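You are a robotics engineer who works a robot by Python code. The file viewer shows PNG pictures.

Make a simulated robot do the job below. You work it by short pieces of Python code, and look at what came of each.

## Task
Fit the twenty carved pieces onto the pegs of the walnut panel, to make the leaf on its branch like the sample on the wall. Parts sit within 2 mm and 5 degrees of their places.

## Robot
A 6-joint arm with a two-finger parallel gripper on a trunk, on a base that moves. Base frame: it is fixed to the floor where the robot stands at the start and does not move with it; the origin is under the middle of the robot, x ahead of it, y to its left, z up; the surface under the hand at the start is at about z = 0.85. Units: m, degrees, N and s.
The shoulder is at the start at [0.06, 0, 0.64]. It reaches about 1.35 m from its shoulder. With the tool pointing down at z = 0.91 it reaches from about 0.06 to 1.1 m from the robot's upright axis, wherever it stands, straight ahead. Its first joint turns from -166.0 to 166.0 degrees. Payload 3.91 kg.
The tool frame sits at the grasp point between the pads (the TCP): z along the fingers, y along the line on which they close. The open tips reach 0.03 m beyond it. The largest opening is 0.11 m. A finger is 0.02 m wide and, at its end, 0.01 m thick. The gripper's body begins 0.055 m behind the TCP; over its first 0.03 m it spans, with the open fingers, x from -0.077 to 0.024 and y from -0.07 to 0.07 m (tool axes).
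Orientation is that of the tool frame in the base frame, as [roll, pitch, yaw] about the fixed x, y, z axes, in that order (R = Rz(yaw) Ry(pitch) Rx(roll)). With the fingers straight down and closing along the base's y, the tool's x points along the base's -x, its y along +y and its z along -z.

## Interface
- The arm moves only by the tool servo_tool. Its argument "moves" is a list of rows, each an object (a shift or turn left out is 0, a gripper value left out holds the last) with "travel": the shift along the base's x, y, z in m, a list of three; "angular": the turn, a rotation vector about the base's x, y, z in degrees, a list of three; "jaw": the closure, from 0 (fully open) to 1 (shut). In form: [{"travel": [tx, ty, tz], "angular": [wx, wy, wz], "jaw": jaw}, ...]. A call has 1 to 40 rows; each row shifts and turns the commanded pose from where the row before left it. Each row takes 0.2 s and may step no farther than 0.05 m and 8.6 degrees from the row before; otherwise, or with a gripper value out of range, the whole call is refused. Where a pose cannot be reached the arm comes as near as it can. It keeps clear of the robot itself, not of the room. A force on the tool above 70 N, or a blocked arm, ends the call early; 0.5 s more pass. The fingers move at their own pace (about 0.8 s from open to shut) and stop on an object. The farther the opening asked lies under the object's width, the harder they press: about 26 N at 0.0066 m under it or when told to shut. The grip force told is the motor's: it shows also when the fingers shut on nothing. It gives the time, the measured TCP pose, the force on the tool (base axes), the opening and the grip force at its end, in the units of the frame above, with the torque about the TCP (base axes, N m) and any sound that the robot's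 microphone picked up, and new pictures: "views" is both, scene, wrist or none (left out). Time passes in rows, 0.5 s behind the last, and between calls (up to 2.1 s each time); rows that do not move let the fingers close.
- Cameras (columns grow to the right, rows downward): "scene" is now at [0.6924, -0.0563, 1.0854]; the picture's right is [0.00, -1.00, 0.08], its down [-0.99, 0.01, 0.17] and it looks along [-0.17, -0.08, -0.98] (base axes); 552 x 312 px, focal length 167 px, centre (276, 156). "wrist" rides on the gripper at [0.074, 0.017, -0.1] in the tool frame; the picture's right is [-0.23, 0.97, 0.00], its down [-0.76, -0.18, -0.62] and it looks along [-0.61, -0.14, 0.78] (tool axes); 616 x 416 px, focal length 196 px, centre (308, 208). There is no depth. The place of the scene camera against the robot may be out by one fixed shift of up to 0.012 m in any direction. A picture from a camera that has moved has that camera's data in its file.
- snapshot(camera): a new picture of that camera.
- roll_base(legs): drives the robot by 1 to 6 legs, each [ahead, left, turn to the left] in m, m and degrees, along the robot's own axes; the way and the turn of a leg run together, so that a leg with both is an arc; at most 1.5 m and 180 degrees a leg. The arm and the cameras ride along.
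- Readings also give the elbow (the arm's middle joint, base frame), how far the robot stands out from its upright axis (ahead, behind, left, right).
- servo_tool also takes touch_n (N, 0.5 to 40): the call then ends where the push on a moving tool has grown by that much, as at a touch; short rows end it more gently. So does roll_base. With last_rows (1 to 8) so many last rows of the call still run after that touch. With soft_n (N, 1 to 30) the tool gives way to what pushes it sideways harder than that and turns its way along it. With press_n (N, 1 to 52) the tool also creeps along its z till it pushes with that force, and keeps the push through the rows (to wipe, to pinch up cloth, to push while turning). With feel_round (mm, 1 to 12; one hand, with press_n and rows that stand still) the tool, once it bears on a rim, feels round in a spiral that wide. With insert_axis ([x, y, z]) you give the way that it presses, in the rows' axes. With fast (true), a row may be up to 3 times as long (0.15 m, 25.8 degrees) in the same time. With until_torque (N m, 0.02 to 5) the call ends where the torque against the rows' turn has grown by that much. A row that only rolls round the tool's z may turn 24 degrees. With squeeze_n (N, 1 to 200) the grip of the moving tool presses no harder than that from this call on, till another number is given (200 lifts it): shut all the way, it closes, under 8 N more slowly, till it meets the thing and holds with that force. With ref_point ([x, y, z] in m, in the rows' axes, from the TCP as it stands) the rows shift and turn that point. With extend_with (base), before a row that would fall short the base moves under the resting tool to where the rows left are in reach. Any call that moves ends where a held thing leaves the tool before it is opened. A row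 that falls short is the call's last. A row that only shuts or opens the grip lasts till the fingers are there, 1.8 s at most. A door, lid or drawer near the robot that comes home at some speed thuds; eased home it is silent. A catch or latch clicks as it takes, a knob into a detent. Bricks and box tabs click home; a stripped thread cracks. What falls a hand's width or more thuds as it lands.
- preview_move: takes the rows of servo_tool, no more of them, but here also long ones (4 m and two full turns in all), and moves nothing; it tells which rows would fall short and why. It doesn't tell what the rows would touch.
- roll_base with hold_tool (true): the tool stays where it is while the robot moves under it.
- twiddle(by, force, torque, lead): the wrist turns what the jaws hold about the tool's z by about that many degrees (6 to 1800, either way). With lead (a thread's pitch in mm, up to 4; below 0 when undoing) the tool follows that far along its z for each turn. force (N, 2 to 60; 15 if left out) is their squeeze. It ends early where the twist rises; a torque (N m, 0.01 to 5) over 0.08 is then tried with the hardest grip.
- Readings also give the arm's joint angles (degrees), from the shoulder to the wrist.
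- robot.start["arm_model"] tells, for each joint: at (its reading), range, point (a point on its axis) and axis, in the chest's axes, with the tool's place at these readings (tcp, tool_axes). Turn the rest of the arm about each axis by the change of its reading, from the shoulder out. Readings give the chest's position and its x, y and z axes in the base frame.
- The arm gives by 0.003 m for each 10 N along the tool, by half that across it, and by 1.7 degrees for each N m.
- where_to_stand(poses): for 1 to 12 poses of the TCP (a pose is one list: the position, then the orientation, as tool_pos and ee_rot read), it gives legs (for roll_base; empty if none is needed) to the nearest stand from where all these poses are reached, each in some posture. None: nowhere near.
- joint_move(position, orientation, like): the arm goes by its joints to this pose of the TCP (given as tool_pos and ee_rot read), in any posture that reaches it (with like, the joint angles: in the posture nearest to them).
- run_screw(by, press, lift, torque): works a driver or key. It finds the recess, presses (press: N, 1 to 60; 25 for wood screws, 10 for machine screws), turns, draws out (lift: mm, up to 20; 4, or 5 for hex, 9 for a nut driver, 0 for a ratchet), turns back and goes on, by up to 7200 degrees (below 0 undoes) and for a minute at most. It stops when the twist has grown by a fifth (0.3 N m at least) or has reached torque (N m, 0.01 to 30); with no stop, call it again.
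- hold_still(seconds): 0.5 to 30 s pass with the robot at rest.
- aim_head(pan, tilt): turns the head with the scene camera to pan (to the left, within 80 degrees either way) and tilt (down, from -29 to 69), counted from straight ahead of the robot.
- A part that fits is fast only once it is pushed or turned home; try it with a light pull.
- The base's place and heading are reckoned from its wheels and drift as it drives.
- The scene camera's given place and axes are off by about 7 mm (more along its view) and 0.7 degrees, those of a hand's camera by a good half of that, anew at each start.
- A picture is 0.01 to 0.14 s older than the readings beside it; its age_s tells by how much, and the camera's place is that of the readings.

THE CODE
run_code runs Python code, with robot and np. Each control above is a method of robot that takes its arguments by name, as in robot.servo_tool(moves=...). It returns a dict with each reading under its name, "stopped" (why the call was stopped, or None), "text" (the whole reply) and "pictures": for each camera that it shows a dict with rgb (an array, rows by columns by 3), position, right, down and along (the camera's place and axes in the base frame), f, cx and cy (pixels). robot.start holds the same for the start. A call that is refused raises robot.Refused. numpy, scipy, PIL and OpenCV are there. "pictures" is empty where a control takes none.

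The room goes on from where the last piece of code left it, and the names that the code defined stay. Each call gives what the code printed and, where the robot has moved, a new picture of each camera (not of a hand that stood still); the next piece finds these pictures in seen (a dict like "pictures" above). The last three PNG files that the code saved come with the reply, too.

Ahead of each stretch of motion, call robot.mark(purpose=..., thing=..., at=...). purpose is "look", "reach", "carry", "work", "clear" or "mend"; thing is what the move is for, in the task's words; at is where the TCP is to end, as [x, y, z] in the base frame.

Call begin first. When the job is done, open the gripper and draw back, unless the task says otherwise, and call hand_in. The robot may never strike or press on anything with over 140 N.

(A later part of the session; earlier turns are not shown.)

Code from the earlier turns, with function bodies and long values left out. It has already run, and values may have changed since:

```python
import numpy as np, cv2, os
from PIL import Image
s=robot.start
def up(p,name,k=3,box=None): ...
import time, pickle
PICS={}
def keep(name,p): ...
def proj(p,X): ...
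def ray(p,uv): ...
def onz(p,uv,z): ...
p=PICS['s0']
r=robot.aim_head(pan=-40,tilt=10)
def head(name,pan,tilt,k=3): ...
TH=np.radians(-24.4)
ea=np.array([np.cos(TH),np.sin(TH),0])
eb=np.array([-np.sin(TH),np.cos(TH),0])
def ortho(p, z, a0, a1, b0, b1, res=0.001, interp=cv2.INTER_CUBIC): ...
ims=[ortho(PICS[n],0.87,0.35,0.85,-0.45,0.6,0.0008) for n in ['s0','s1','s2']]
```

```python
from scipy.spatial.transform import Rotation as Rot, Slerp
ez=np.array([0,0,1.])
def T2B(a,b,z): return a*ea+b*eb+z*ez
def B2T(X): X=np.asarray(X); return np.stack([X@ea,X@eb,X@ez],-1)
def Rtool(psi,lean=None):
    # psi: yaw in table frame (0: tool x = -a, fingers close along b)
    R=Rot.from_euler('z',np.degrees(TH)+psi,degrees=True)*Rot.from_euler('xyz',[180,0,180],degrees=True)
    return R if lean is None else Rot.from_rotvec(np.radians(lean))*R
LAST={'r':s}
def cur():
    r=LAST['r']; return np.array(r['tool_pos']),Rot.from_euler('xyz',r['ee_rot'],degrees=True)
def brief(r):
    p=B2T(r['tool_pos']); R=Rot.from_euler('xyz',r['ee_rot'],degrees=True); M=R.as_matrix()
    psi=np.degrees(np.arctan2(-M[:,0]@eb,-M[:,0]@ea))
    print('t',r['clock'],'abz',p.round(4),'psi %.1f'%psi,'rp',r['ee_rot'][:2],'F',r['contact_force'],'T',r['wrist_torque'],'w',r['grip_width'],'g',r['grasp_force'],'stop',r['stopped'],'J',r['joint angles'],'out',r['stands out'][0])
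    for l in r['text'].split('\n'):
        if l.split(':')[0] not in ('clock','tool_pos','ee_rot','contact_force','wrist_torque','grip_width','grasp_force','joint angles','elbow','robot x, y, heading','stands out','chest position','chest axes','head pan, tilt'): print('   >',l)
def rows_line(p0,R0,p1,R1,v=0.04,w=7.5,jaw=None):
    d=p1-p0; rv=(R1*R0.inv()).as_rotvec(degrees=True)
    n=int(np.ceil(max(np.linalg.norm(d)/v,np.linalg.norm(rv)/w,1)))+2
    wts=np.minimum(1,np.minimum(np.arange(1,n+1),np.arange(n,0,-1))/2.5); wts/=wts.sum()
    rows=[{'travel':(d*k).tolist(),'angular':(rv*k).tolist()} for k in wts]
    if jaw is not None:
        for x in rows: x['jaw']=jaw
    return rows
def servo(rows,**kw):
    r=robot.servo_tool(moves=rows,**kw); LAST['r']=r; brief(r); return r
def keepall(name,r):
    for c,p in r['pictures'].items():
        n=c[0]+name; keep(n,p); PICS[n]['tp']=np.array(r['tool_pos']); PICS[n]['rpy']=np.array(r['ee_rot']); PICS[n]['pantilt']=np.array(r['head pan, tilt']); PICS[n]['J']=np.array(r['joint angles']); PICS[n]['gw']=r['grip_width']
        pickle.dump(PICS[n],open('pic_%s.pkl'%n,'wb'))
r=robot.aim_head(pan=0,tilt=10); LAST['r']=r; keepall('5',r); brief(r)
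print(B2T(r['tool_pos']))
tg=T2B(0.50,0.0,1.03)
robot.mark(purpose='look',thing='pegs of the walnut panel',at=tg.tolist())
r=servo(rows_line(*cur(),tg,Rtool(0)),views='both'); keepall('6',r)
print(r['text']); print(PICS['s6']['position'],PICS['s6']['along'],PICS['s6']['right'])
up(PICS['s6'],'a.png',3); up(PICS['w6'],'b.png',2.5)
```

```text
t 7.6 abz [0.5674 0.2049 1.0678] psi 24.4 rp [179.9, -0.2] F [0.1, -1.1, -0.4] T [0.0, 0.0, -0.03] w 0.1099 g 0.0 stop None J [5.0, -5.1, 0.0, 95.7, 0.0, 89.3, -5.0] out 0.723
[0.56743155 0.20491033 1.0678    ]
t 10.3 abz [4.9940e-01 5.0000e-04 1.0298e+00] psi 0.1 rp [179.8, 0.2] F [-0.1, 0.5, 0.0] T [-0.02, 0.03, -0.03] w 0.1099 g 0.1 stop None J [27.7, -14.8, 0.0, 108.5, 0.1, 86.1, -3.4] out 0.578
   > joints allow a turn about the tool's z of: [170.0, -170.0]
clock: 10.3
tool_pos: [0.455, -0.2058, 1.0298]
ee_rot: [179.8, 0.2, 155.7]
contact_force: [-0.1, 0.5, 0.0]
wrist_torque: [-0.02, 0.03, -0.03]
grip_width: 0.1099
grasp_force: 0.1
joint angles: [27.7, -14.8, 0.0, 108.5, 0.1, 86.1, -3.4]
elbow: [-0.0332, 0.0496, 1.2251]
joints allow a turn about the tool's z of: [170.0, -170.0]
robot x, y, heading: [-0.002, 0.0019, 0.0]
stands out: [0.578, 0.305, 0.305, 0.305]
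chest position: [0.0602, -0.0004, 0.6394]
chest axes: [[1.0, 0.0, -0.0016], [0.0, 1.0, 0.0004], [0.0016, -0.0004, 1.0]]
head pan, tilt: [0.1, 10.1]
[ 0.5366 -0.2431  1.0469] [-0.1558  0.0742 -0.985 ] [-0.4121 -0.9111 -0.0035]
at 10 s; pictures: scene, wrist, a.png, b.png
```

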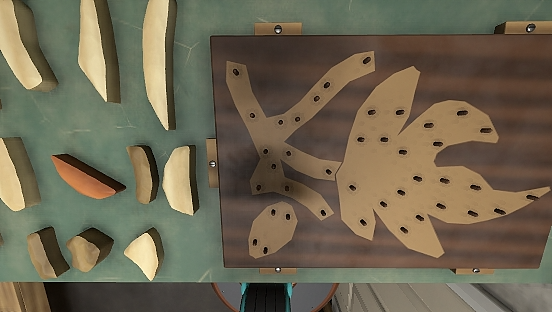

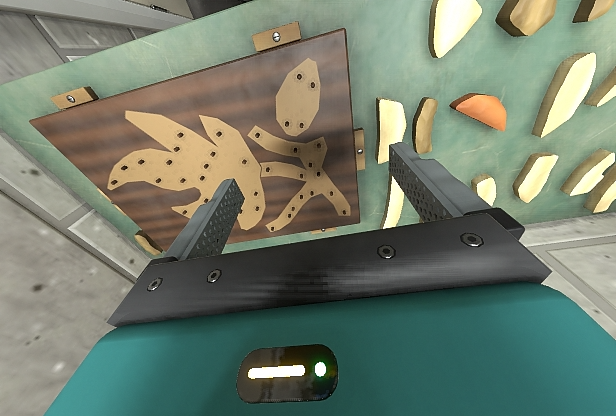

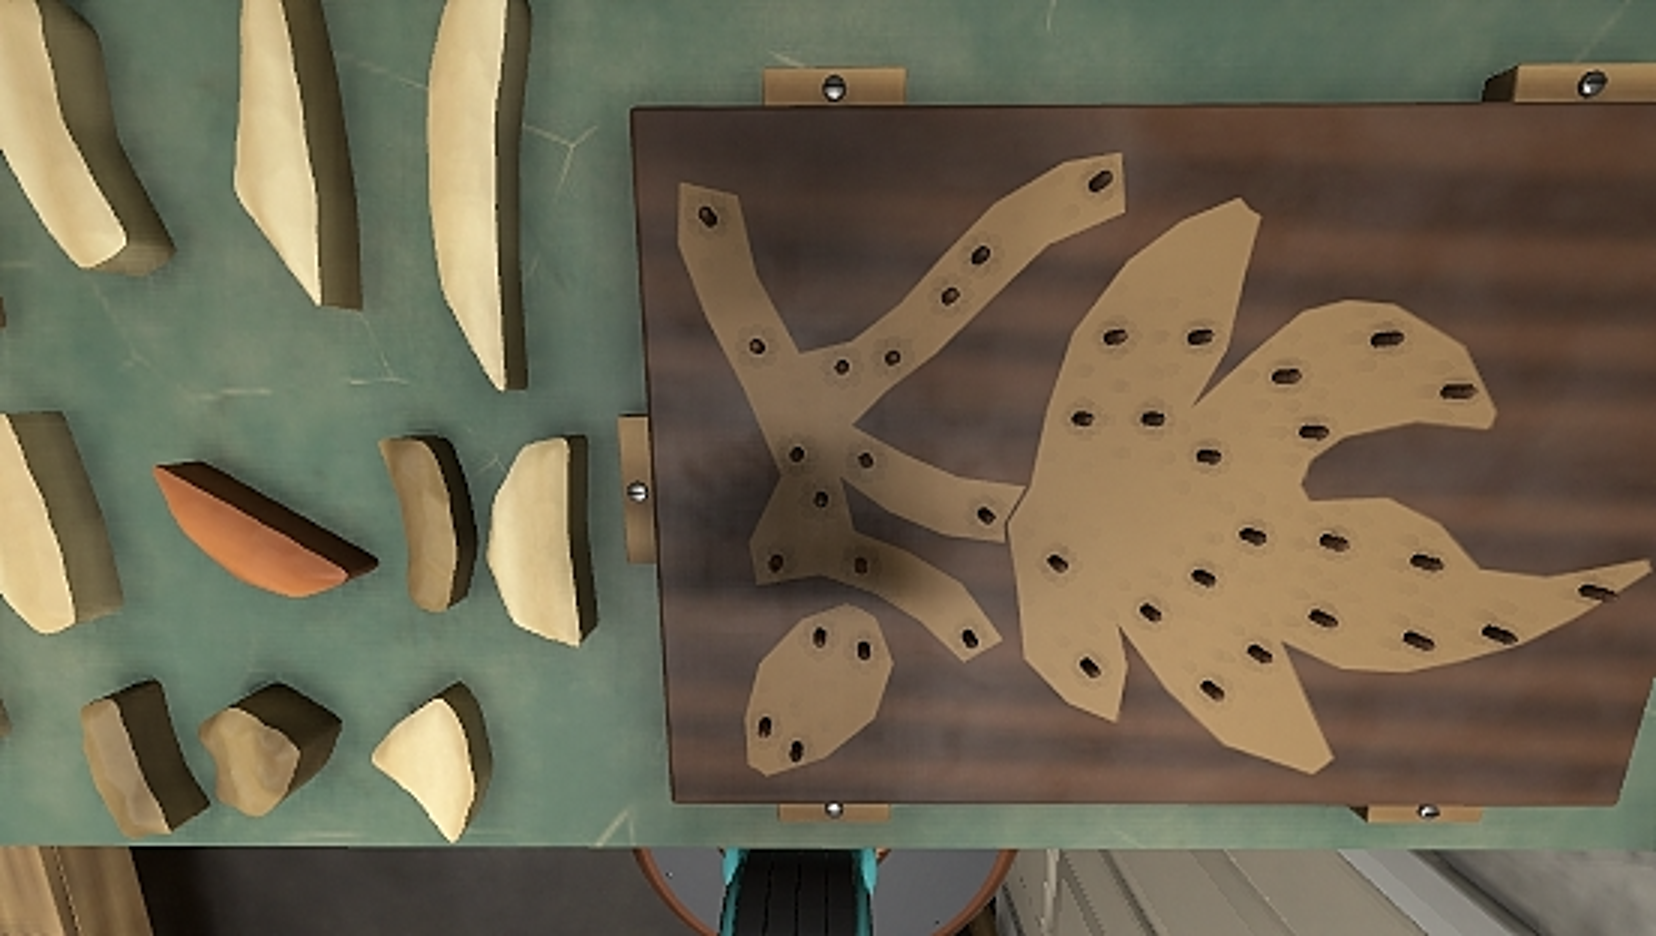

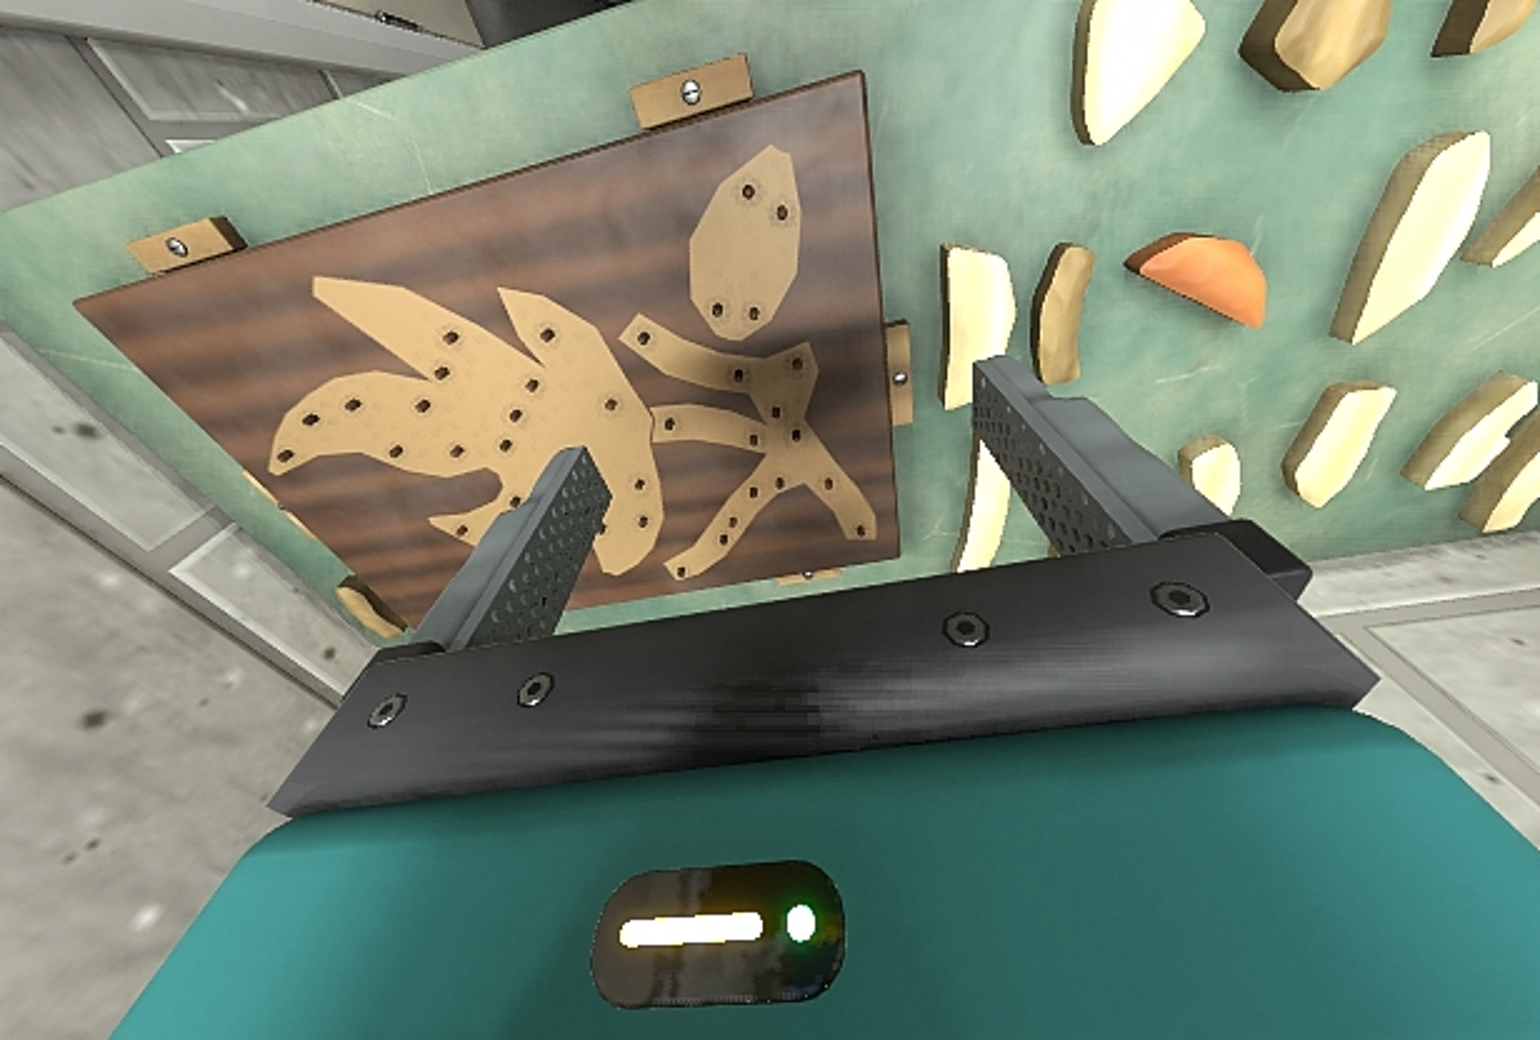

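```python
def intool(P):
    R=Rot.from_euler('xyz',P['rpy'],degrees=True).as_matrix()
    return R.T@(P['position']-P['tp']), R.T@np.stack([P['right'],P['down'],P['along']],1)
for n in ['s5','s6','w5','w6']: print(n,*[x.round(4) for x in intool(PICS[n])])
robot.mark(purpose='look',thing='sample on the wall',at=LAST['r']['tool_pos'])
r=robot.aim_head(pan=-15,tilt=-29); LAST['r']=r; keepall('7',r); brief(r); print(r['head pan, tilt'],intool(PICS['s7'])[0])
up(PICS['s7'],'a.png',3); up(PICS['s5'],'b.png',3)
```

```text
s5 [-0.0904  0.0007 -0.0172] [[ 2.000e-04  9.848e-01  1.735e-01]
 [-1.000e+00  1.000e-04  4.000e-04]
 [ 4.000e-04 -1.735e-01  9.848e-01]]
s6 [-0.0898 -0.0004 -0.0168] [[ 7.000e-04  9.844e-01  1.760e-01]
 [-1.000e+00  7.000e-04  1.000e-04]
 [ 0.000e+00 -1.759e-01  9.844e-01]]
Traceback (most recent call last):
  File "code6", line 5, in <module>
    for n in ['s5','s6','w5','w6']: print(n,*[x.round(4) for x in intool(PICS[n])])
                                                                         ~~~~^^^
KeyError: 'w5'
at 10 s; pictures: none, as the robot has not moved
```

```python
print(*[x.round(4) for x in intool(PICS['w6'])])
robot.mark(purpose='look',thing='sample on the wall',at=LAST['r']['tool_pos'])
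r=robot.aim_head(pan=-15,tilt=-29); LAST['r']=r; keepall('7',r); brief(r); print(r['head pan, tilt'],intool(PICS['s7'])[0])
up(PICS['s7'],'a.png',3); up(PICS['s5'],'b.png',3)
```

```text
[ 0.074   0.0169 -0.1005] [[-0.2285 -0.7632 -0.6045]
 [ 0.9737 -0.1784 -0.1426]
 [ 0.001  -0.6211  0.7837]]
t 11.8 abz [4.9950e-01 6.0000e-04 1.0298e+00] psi 0.1 rp [179.8, 0.2] F [0.0, 0.3, -1.4] T [-0.02, -0.01, -0.04] w 0.1099 g 0.1 stop None J [27.7, -14.8, 0.0, 108.5, 0.1, 86.1, -3.4] out 0.61
[-15.1, -28.7] [-0.15940838 -0.02251287 -0.04772273]
at 12 s; pictures: scene, wrist, a.png, b.png
```

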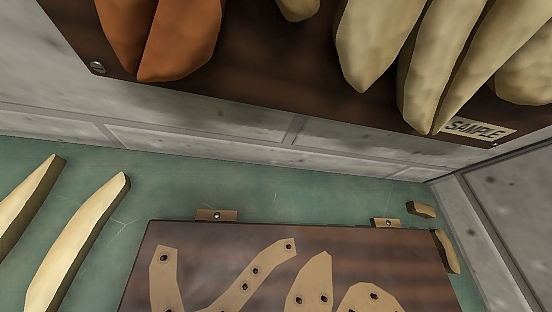

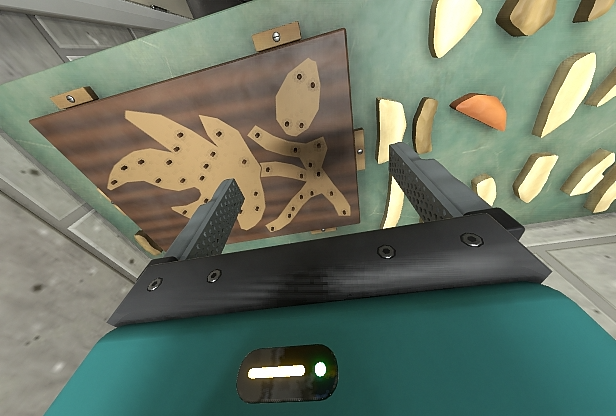

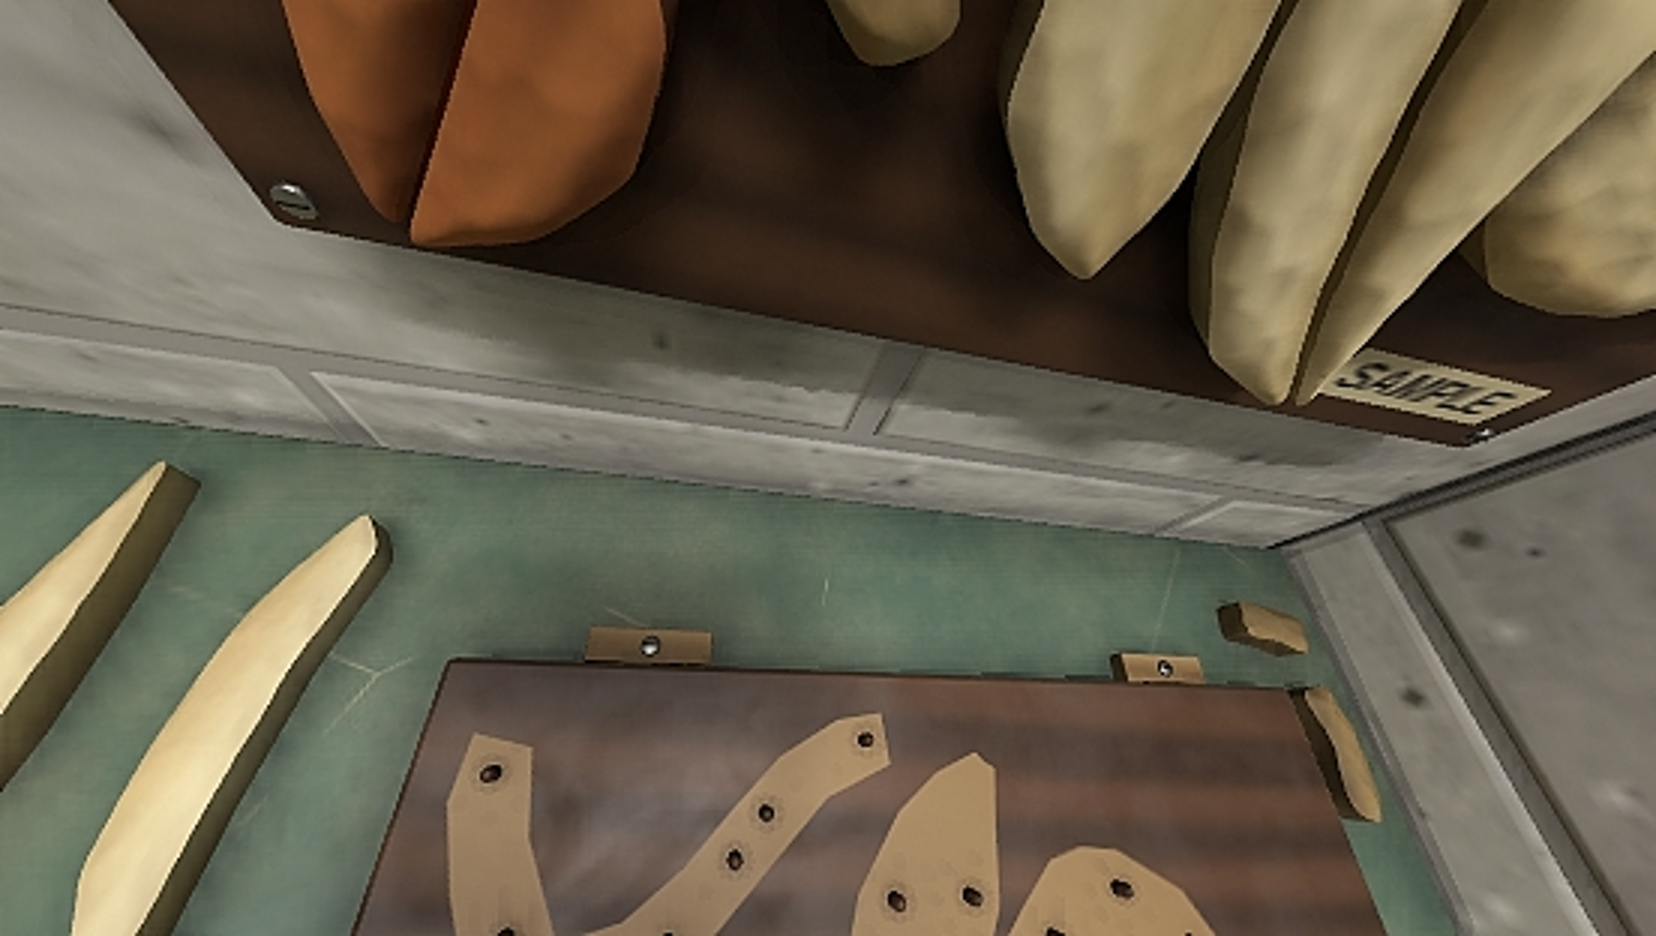

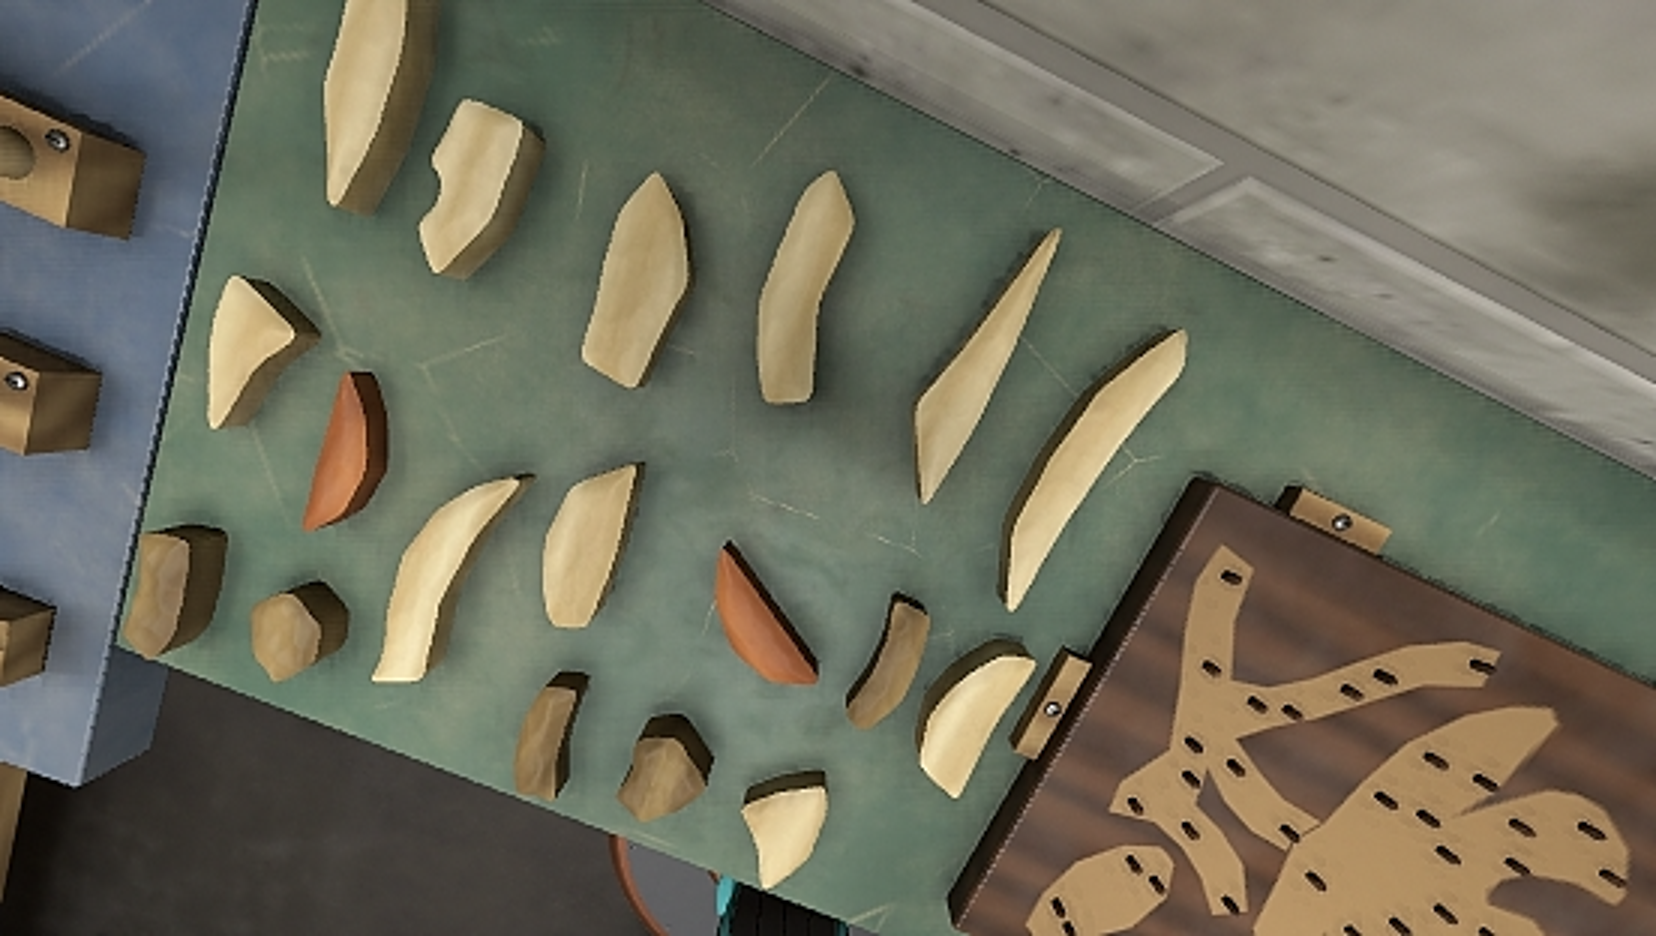

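```python
def tri(obs):
    A=np.zeros((3,3));bb=np.zeros(3)
    for n,uv in obs:
        P=PICS[n]; d=ray(P,np.array(uv,float)); d/=np.linalg.norm(d); M=np.eye(3)-np.outer(d,d); A+=M; bb+=M@P['position']
    X=np.linalg.solve(A,bb)
    return B2T(X).round(4),[ (proj(PICS[n],X)-uv).round(1).tolist() for n,uv in obs]
f3=lambda x,y:(x/3,y/3); f25=lambda x,y:(x/2.5,y/2.5)
print('sample screw BL',tri([('s1',f3(887,306)),('s7',f3(294,201))]))
print('sample corner BL',tri([('s1',f3(853,290)),('s7',f3(285,224))]))
print('sample bud tip',tri([('s1',f3(942,380)),('s7',f3(412,240)),('w0',f25(176,768))]))
print('peg',tri([('s1',f3(703,551)),('s7',f3(491,773)),('s6',f3(708,216)),('s5',f3(1231,577)),('w0',f25(464,374))]))
print('cleat screw',tri([('s1',f3(778,492)),('s7',f3(651,646)),('s6',f3(834,88)),('s5',f3(1342,523)),('w0',f25(417,417))]))
print('panel corner',tri([('s1',f3(680,474)),('s7',f3(450,660)),('s6',f3(634,110)),('s5',f3(1218,485)),('w0',f25(515,428))]))
print('scratch',tri([('s1',f3(622,459)),('s7',f3(376,675)),('s6',f3(572,146)),('s5',f3(1133,457))]))
print('wall joint',tri([('s1',f3(617,207)),('s5',f3(1222,163)),('s0',f3(1130,183))]))
print('side wall',tri([('s1',f3(1254,649)),('s2',f3(973,302)),('s3',f3(1178,314))]))
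print('side wall2',tri([('s2',f3(1141,543)),('s3',f3(1346,625)),('s1',f3(1263,914))]))
print('spindle base',B2T(onz(PICS['s4'],np.array(f3(690,232)),0.88)), 'rack corner',B2T(onz(PICS['s5'],np.array(f3(130,238)),0.85)))
```

```text
sample screw BL (array([0.7566, 0.0681, 0.9875]), [[0.2, -0.2], [-0.1, 0.4]])
sample corner BL (array([0.7595, 0.0764, 0.9775]), [[0.4, -0.4], [-0.2, 0.8]])
sample bud tip (array([0.7252, 0.0262, 1.0371]), [[37.6, 22.4], [-31.9, -59.3], [57.1, -35.9]])
peg (array([0.6452, 0.0351, 0.8708]), [[-0.0, -0.4], [-4.0, 7.0], [5.1, -3.4], [4.8, 1.1], [5.9, 0.3]])
cleat screw (array([ 0.6883, -0.0066,  0.8608]), [[-0.1, 0.0], [-1.8, 3.8], [5.7, -4.0], [4.5, 1.3], [6.1, 0.1]])
panel corner (array([0.6798, 0.0594, 0.8656]), [[0.4, 0.0], [-3.9, 4.6], [4.8, -4.5], [4.7, 0.9], [5.3, -0.6]])
scratch (array([0.677 , 0.0897, 0.8452]), [[-4.0, -1.0], [-4.7, 3.8], [4.7, -3.3], [2.9, 0.5]])
wall joint (array([0.7863, 0.1356, 0.8689]), [[-0.7, -4.1], [-0.6, 2.7], [0.2, 1.8]])
side wall (array([ 0.6928, -0.4549,  1.0348]), [[-1.1, 0.6], [0.9, -0.6], [-0.1, -0.1]])
side wall2 (array([0.6629, 0.2101, 1.1199]), [[42.4, 30.3], [-72.2, 40.5], [-16.3, -188.5]])
spindle base [0.5964697 0.5780373 0.88     ] rack corner [0.5776416  0.54822112 0.85      ]
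at 12 s; pictures: none, as the robot has not moved
```

```python
robot.mark(purpose='look',thing='pegs of the walnut panel',at=LAST['r']['tool_pos'])
r=robot.aim_head(pan=0,tilt=10); LAST['r']=r
def go(a,b,z,psi,name=None,lean=None,purpose=None,thing=None,jaw=None,v=0.04,**kw):
    tg=T2B(a,b,z)
    if purpose: robot.mark(purpose=purpose,thing=thing,at=tg.tolist())
    r=servo(rows_line(*cur(),tg,Rtool(psi,lean),jaw=jaw,v=v),views='both' if name else 'none',**kw)
    if name: keepall(name,r)
    return r
go(0.56,-0.25,0.99,-30,'8',purpose='look',thing='pegs of the walnut panel and the two pieces beside it')
up(PICS['s8'],'a.png',3); up(PICS['w8'],'b.png',2.5)
go(0.46,-0.12,0.98,0,'9',purpose='look',thing='pegs of the walnut panel')
up(PICS['s9'],'c.png',3)
```

```text
t 15.5 abz [ 0.5603 -0.2501  0.9914] psi -30.1 rp [-179.8, 0.0] F [0.3, -0.6, 0.7] T [-0.01, 0.0, 0.0] w 0.1099 g 0.0 stop None J [53.0, -2.1, 0.0, 100.7, -0.1, 81.3, 1.5] out 0.504
   > joints allow a turn about the tool's z of: [170.0, -170.0]
t 17.3 abz [ 0.458  -0.1197  0.9797] psi 0.1 rp [-179.9, 0.1] F [0.4, -0.1, -0.3] T [0.02, 0.02, -0.02] w 0.1099 g 0.1 stop None J [44.1, -16.2, 0.0, 114.8, 0.0, 81.2, -19.8] out 0.492
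   > joints allow a turn about the tool's z of: [190.0, -150.0]
at 17 s; pictures: scene, wrist, a.png, b.png, c.png
```

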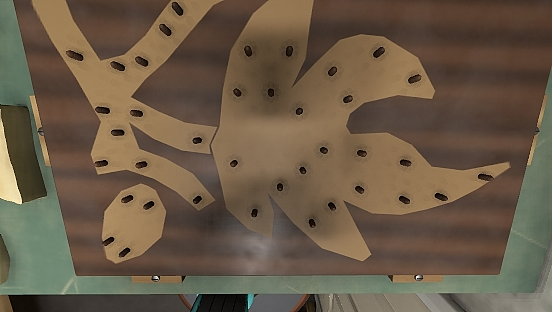

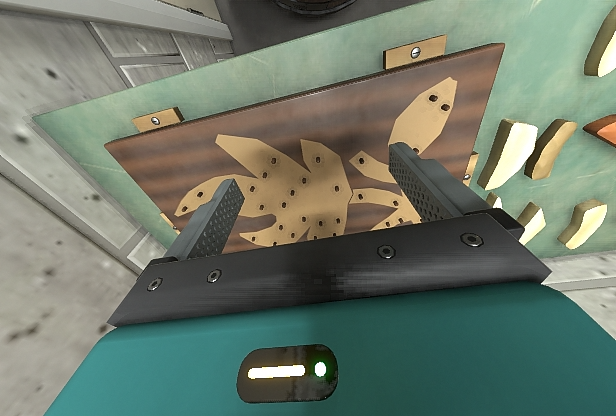

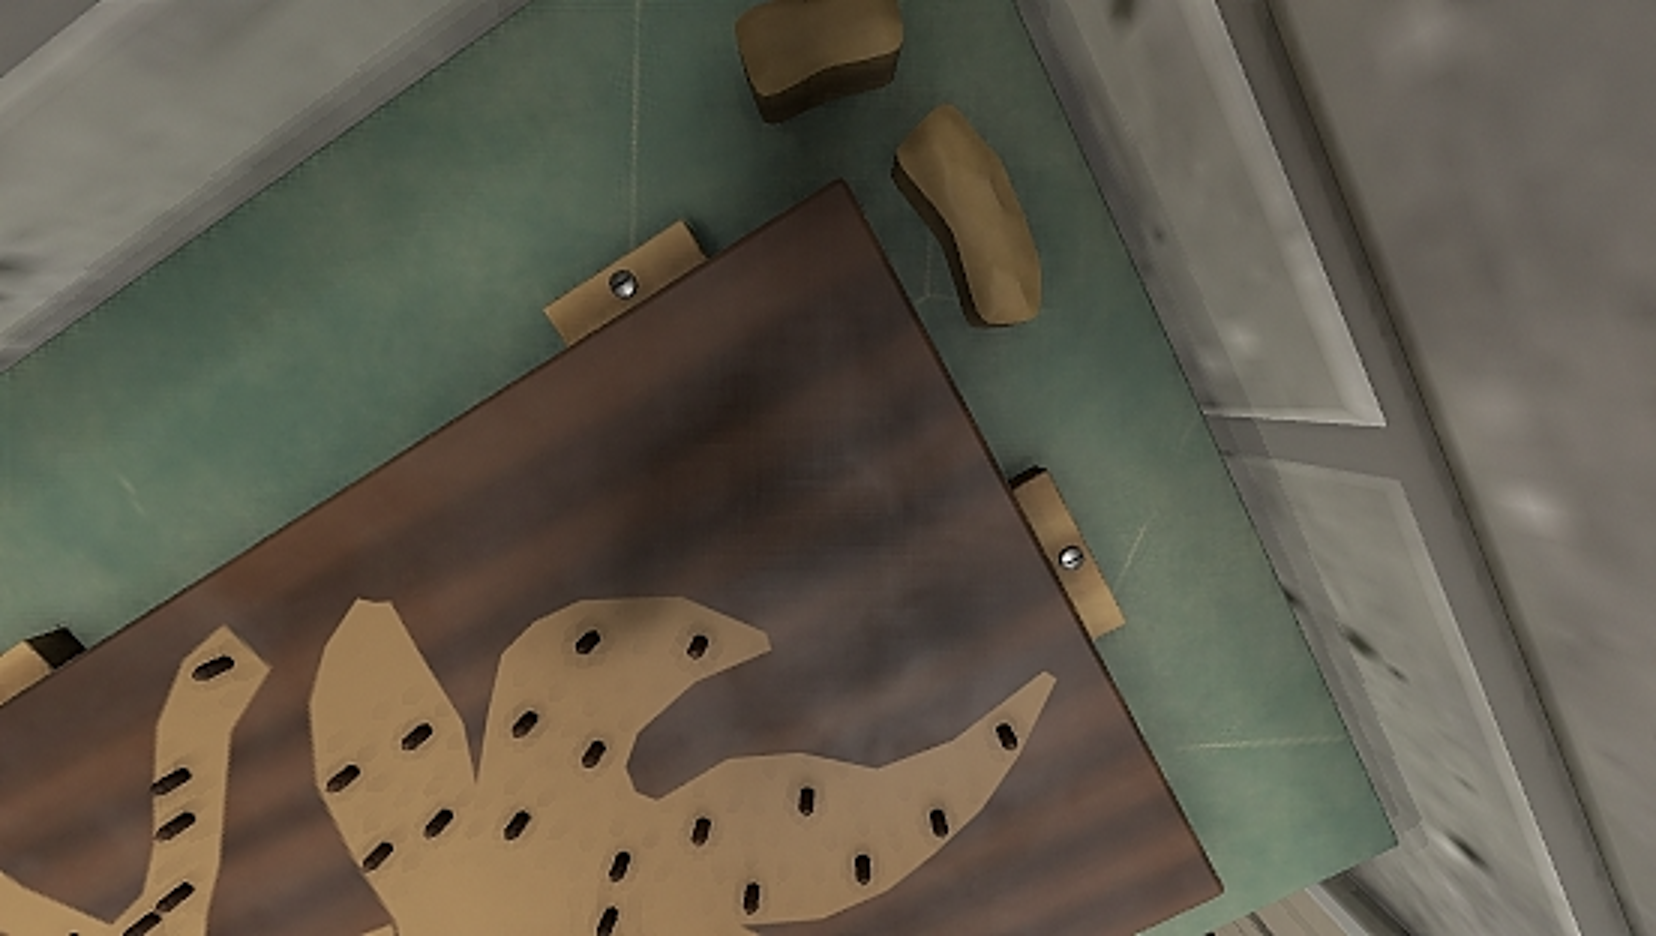

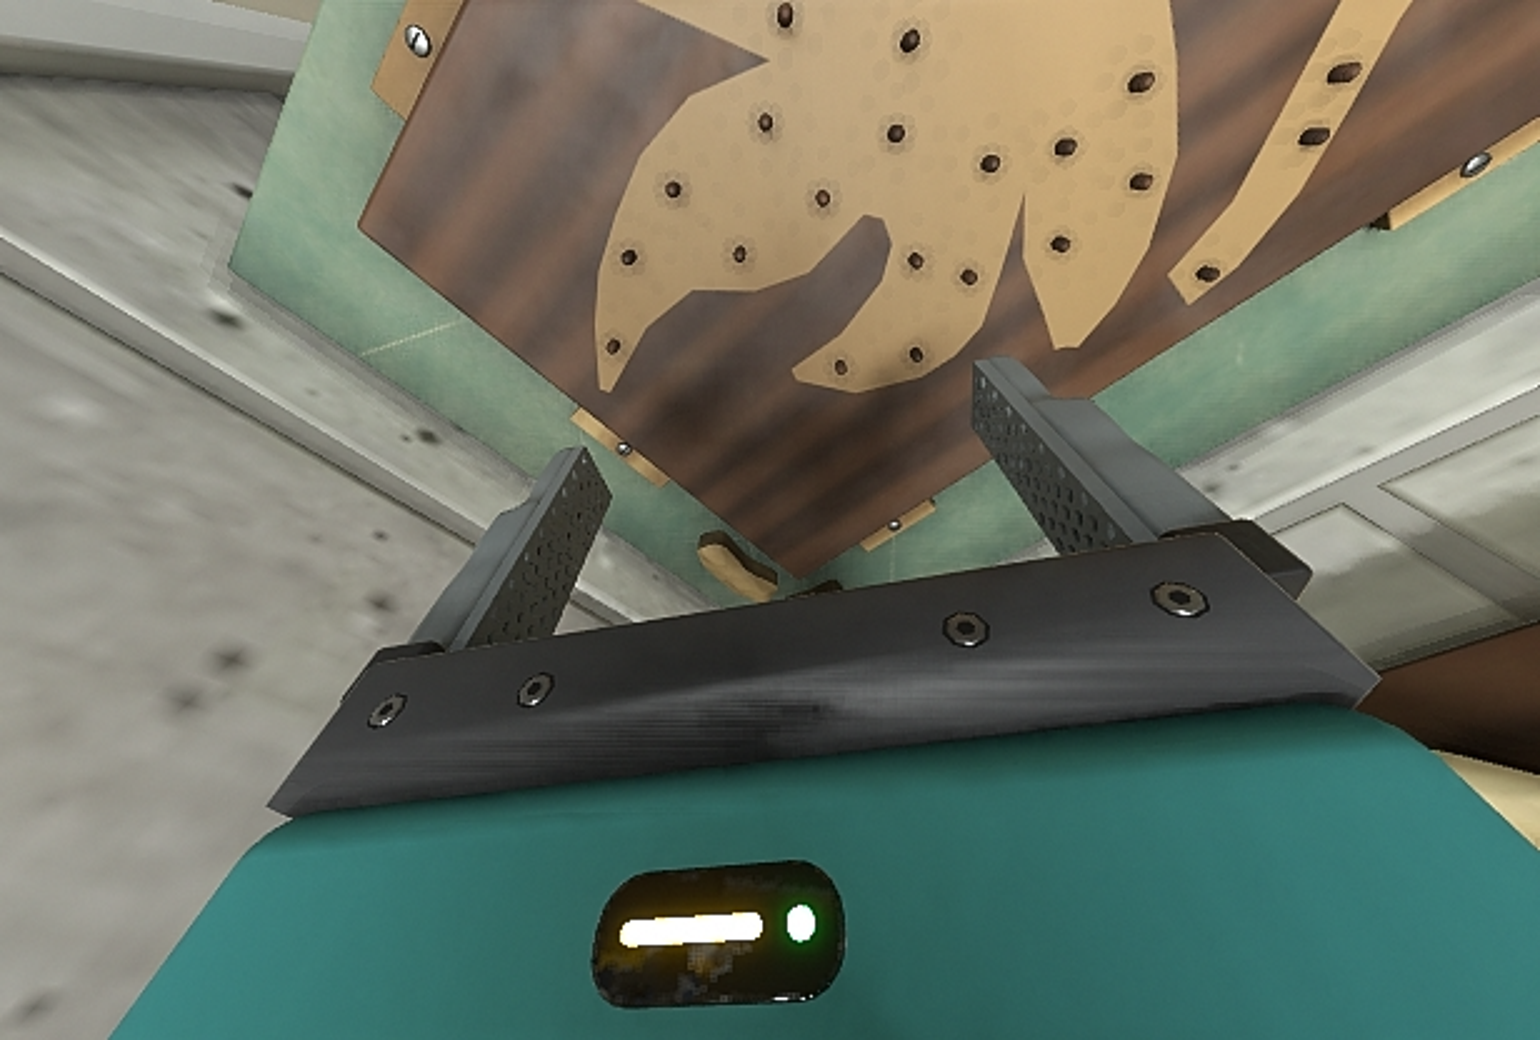

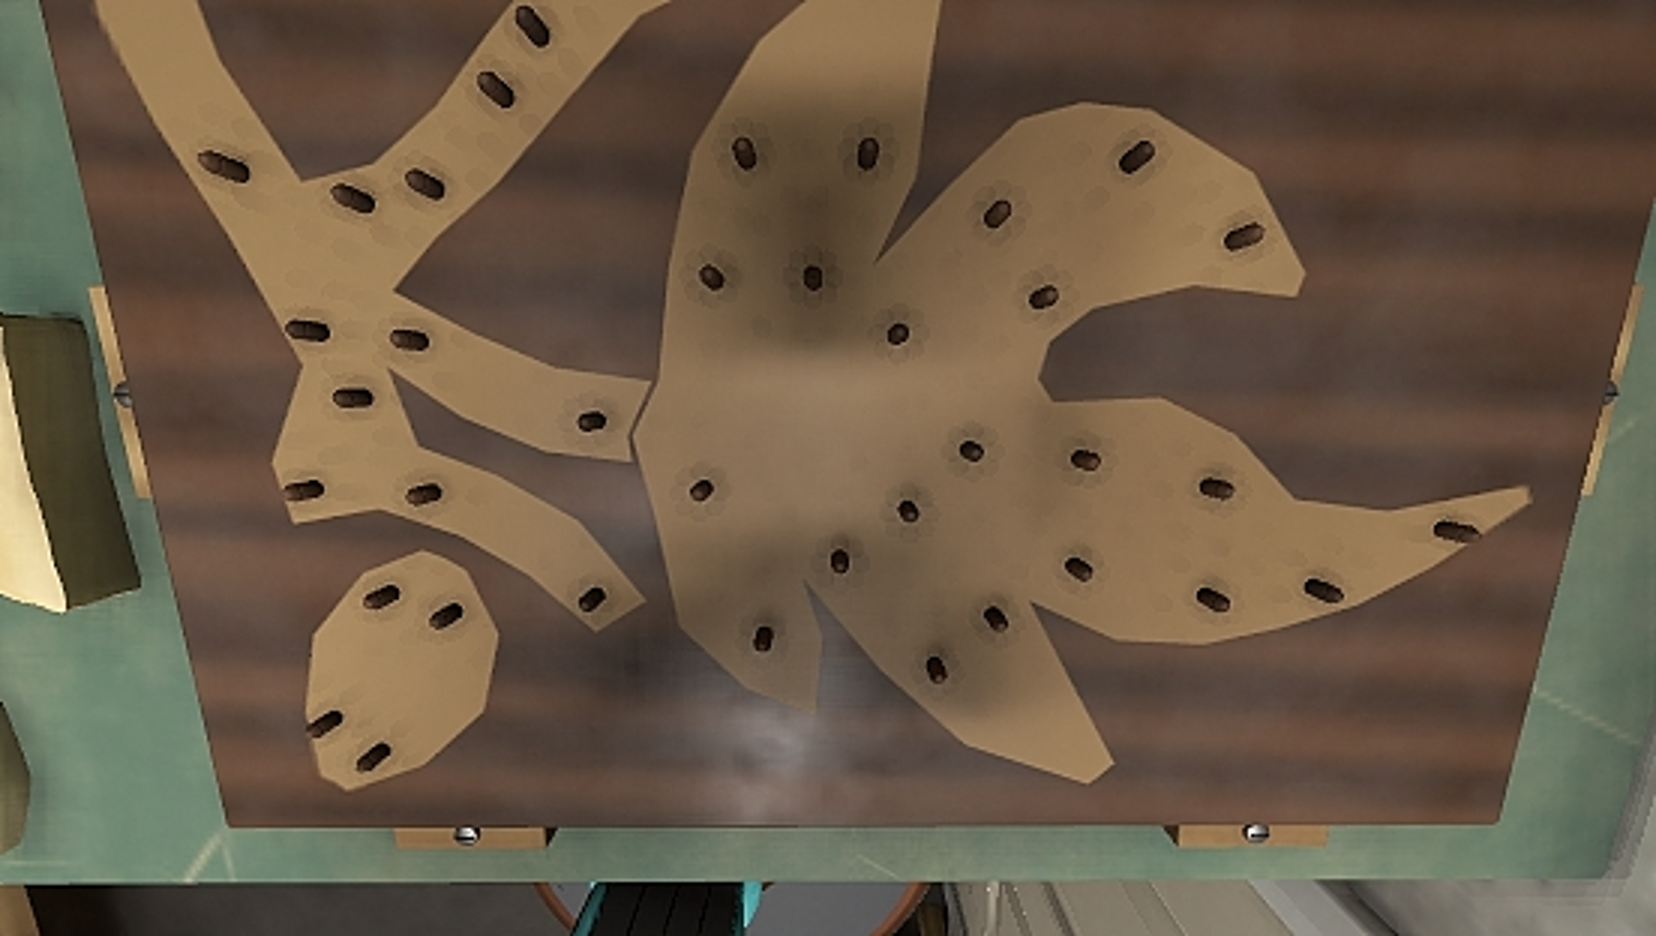

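```python
th='outlines of the carved pieces'
go(0.41,0.12,0.99,0,'10',purpose='look',thing=th); up(PICS['s10'],'a.png',3)
go(0.39,0.28,0.99,10,'11',purpose='look',thing=th); up(PICS['s11'],'b.png',3)
go(0.44,0.43,0.99,30,'12',purpose='look',thing=th); up(PICS['s12'],'c.png',3)
```

```text
t 19.6 abz [0.4112 0.1204 0.9901] psi -0.0 rp [-179.8, 0.1] F [0.2, 1.0, 0.6] T [0.0, 0.03, 0.0] w 0.1099 g 0.1 stop None J [9.3, -22.2, 0.0, 118.2, -0.2, 83.9, 15.1] out 0.548
   > joints allow a turn about the tool's z of: [150.0, -180.0]
t 22.1 abz [0.39   0.2797 0.9907] psi 9.6 rp [179.7, -0.2] F [-0.5, 0.4, 0.5] T [0.0, -0.03, -0.01] w 0.1099 g 0.0 stop None J [-12.6, -17.0, 0.0, 114.3, 0.3, 82.6, 27.3] out 0.596
   > joints allow a turn about the tool's z of: [140.0, -200.0]
t 23.8 abz [0.4397 0.4301 0.9899] psi 30.4 rp [-179.9, -0.2] F [-0.4, 0.0, -0.4] T [-0.02, 0.02, 0.04] w 0.1099 g 0.2 stop None J [-22.0, -3.6, 0.0, 102.3, 0.0, 81.4, 16.1] out 0.703
   > joints allow a turn about the tool's z of: [150.0, -180.0]
at 24 s; pictures: scene, wrist, a.png, b.png, c.png
```

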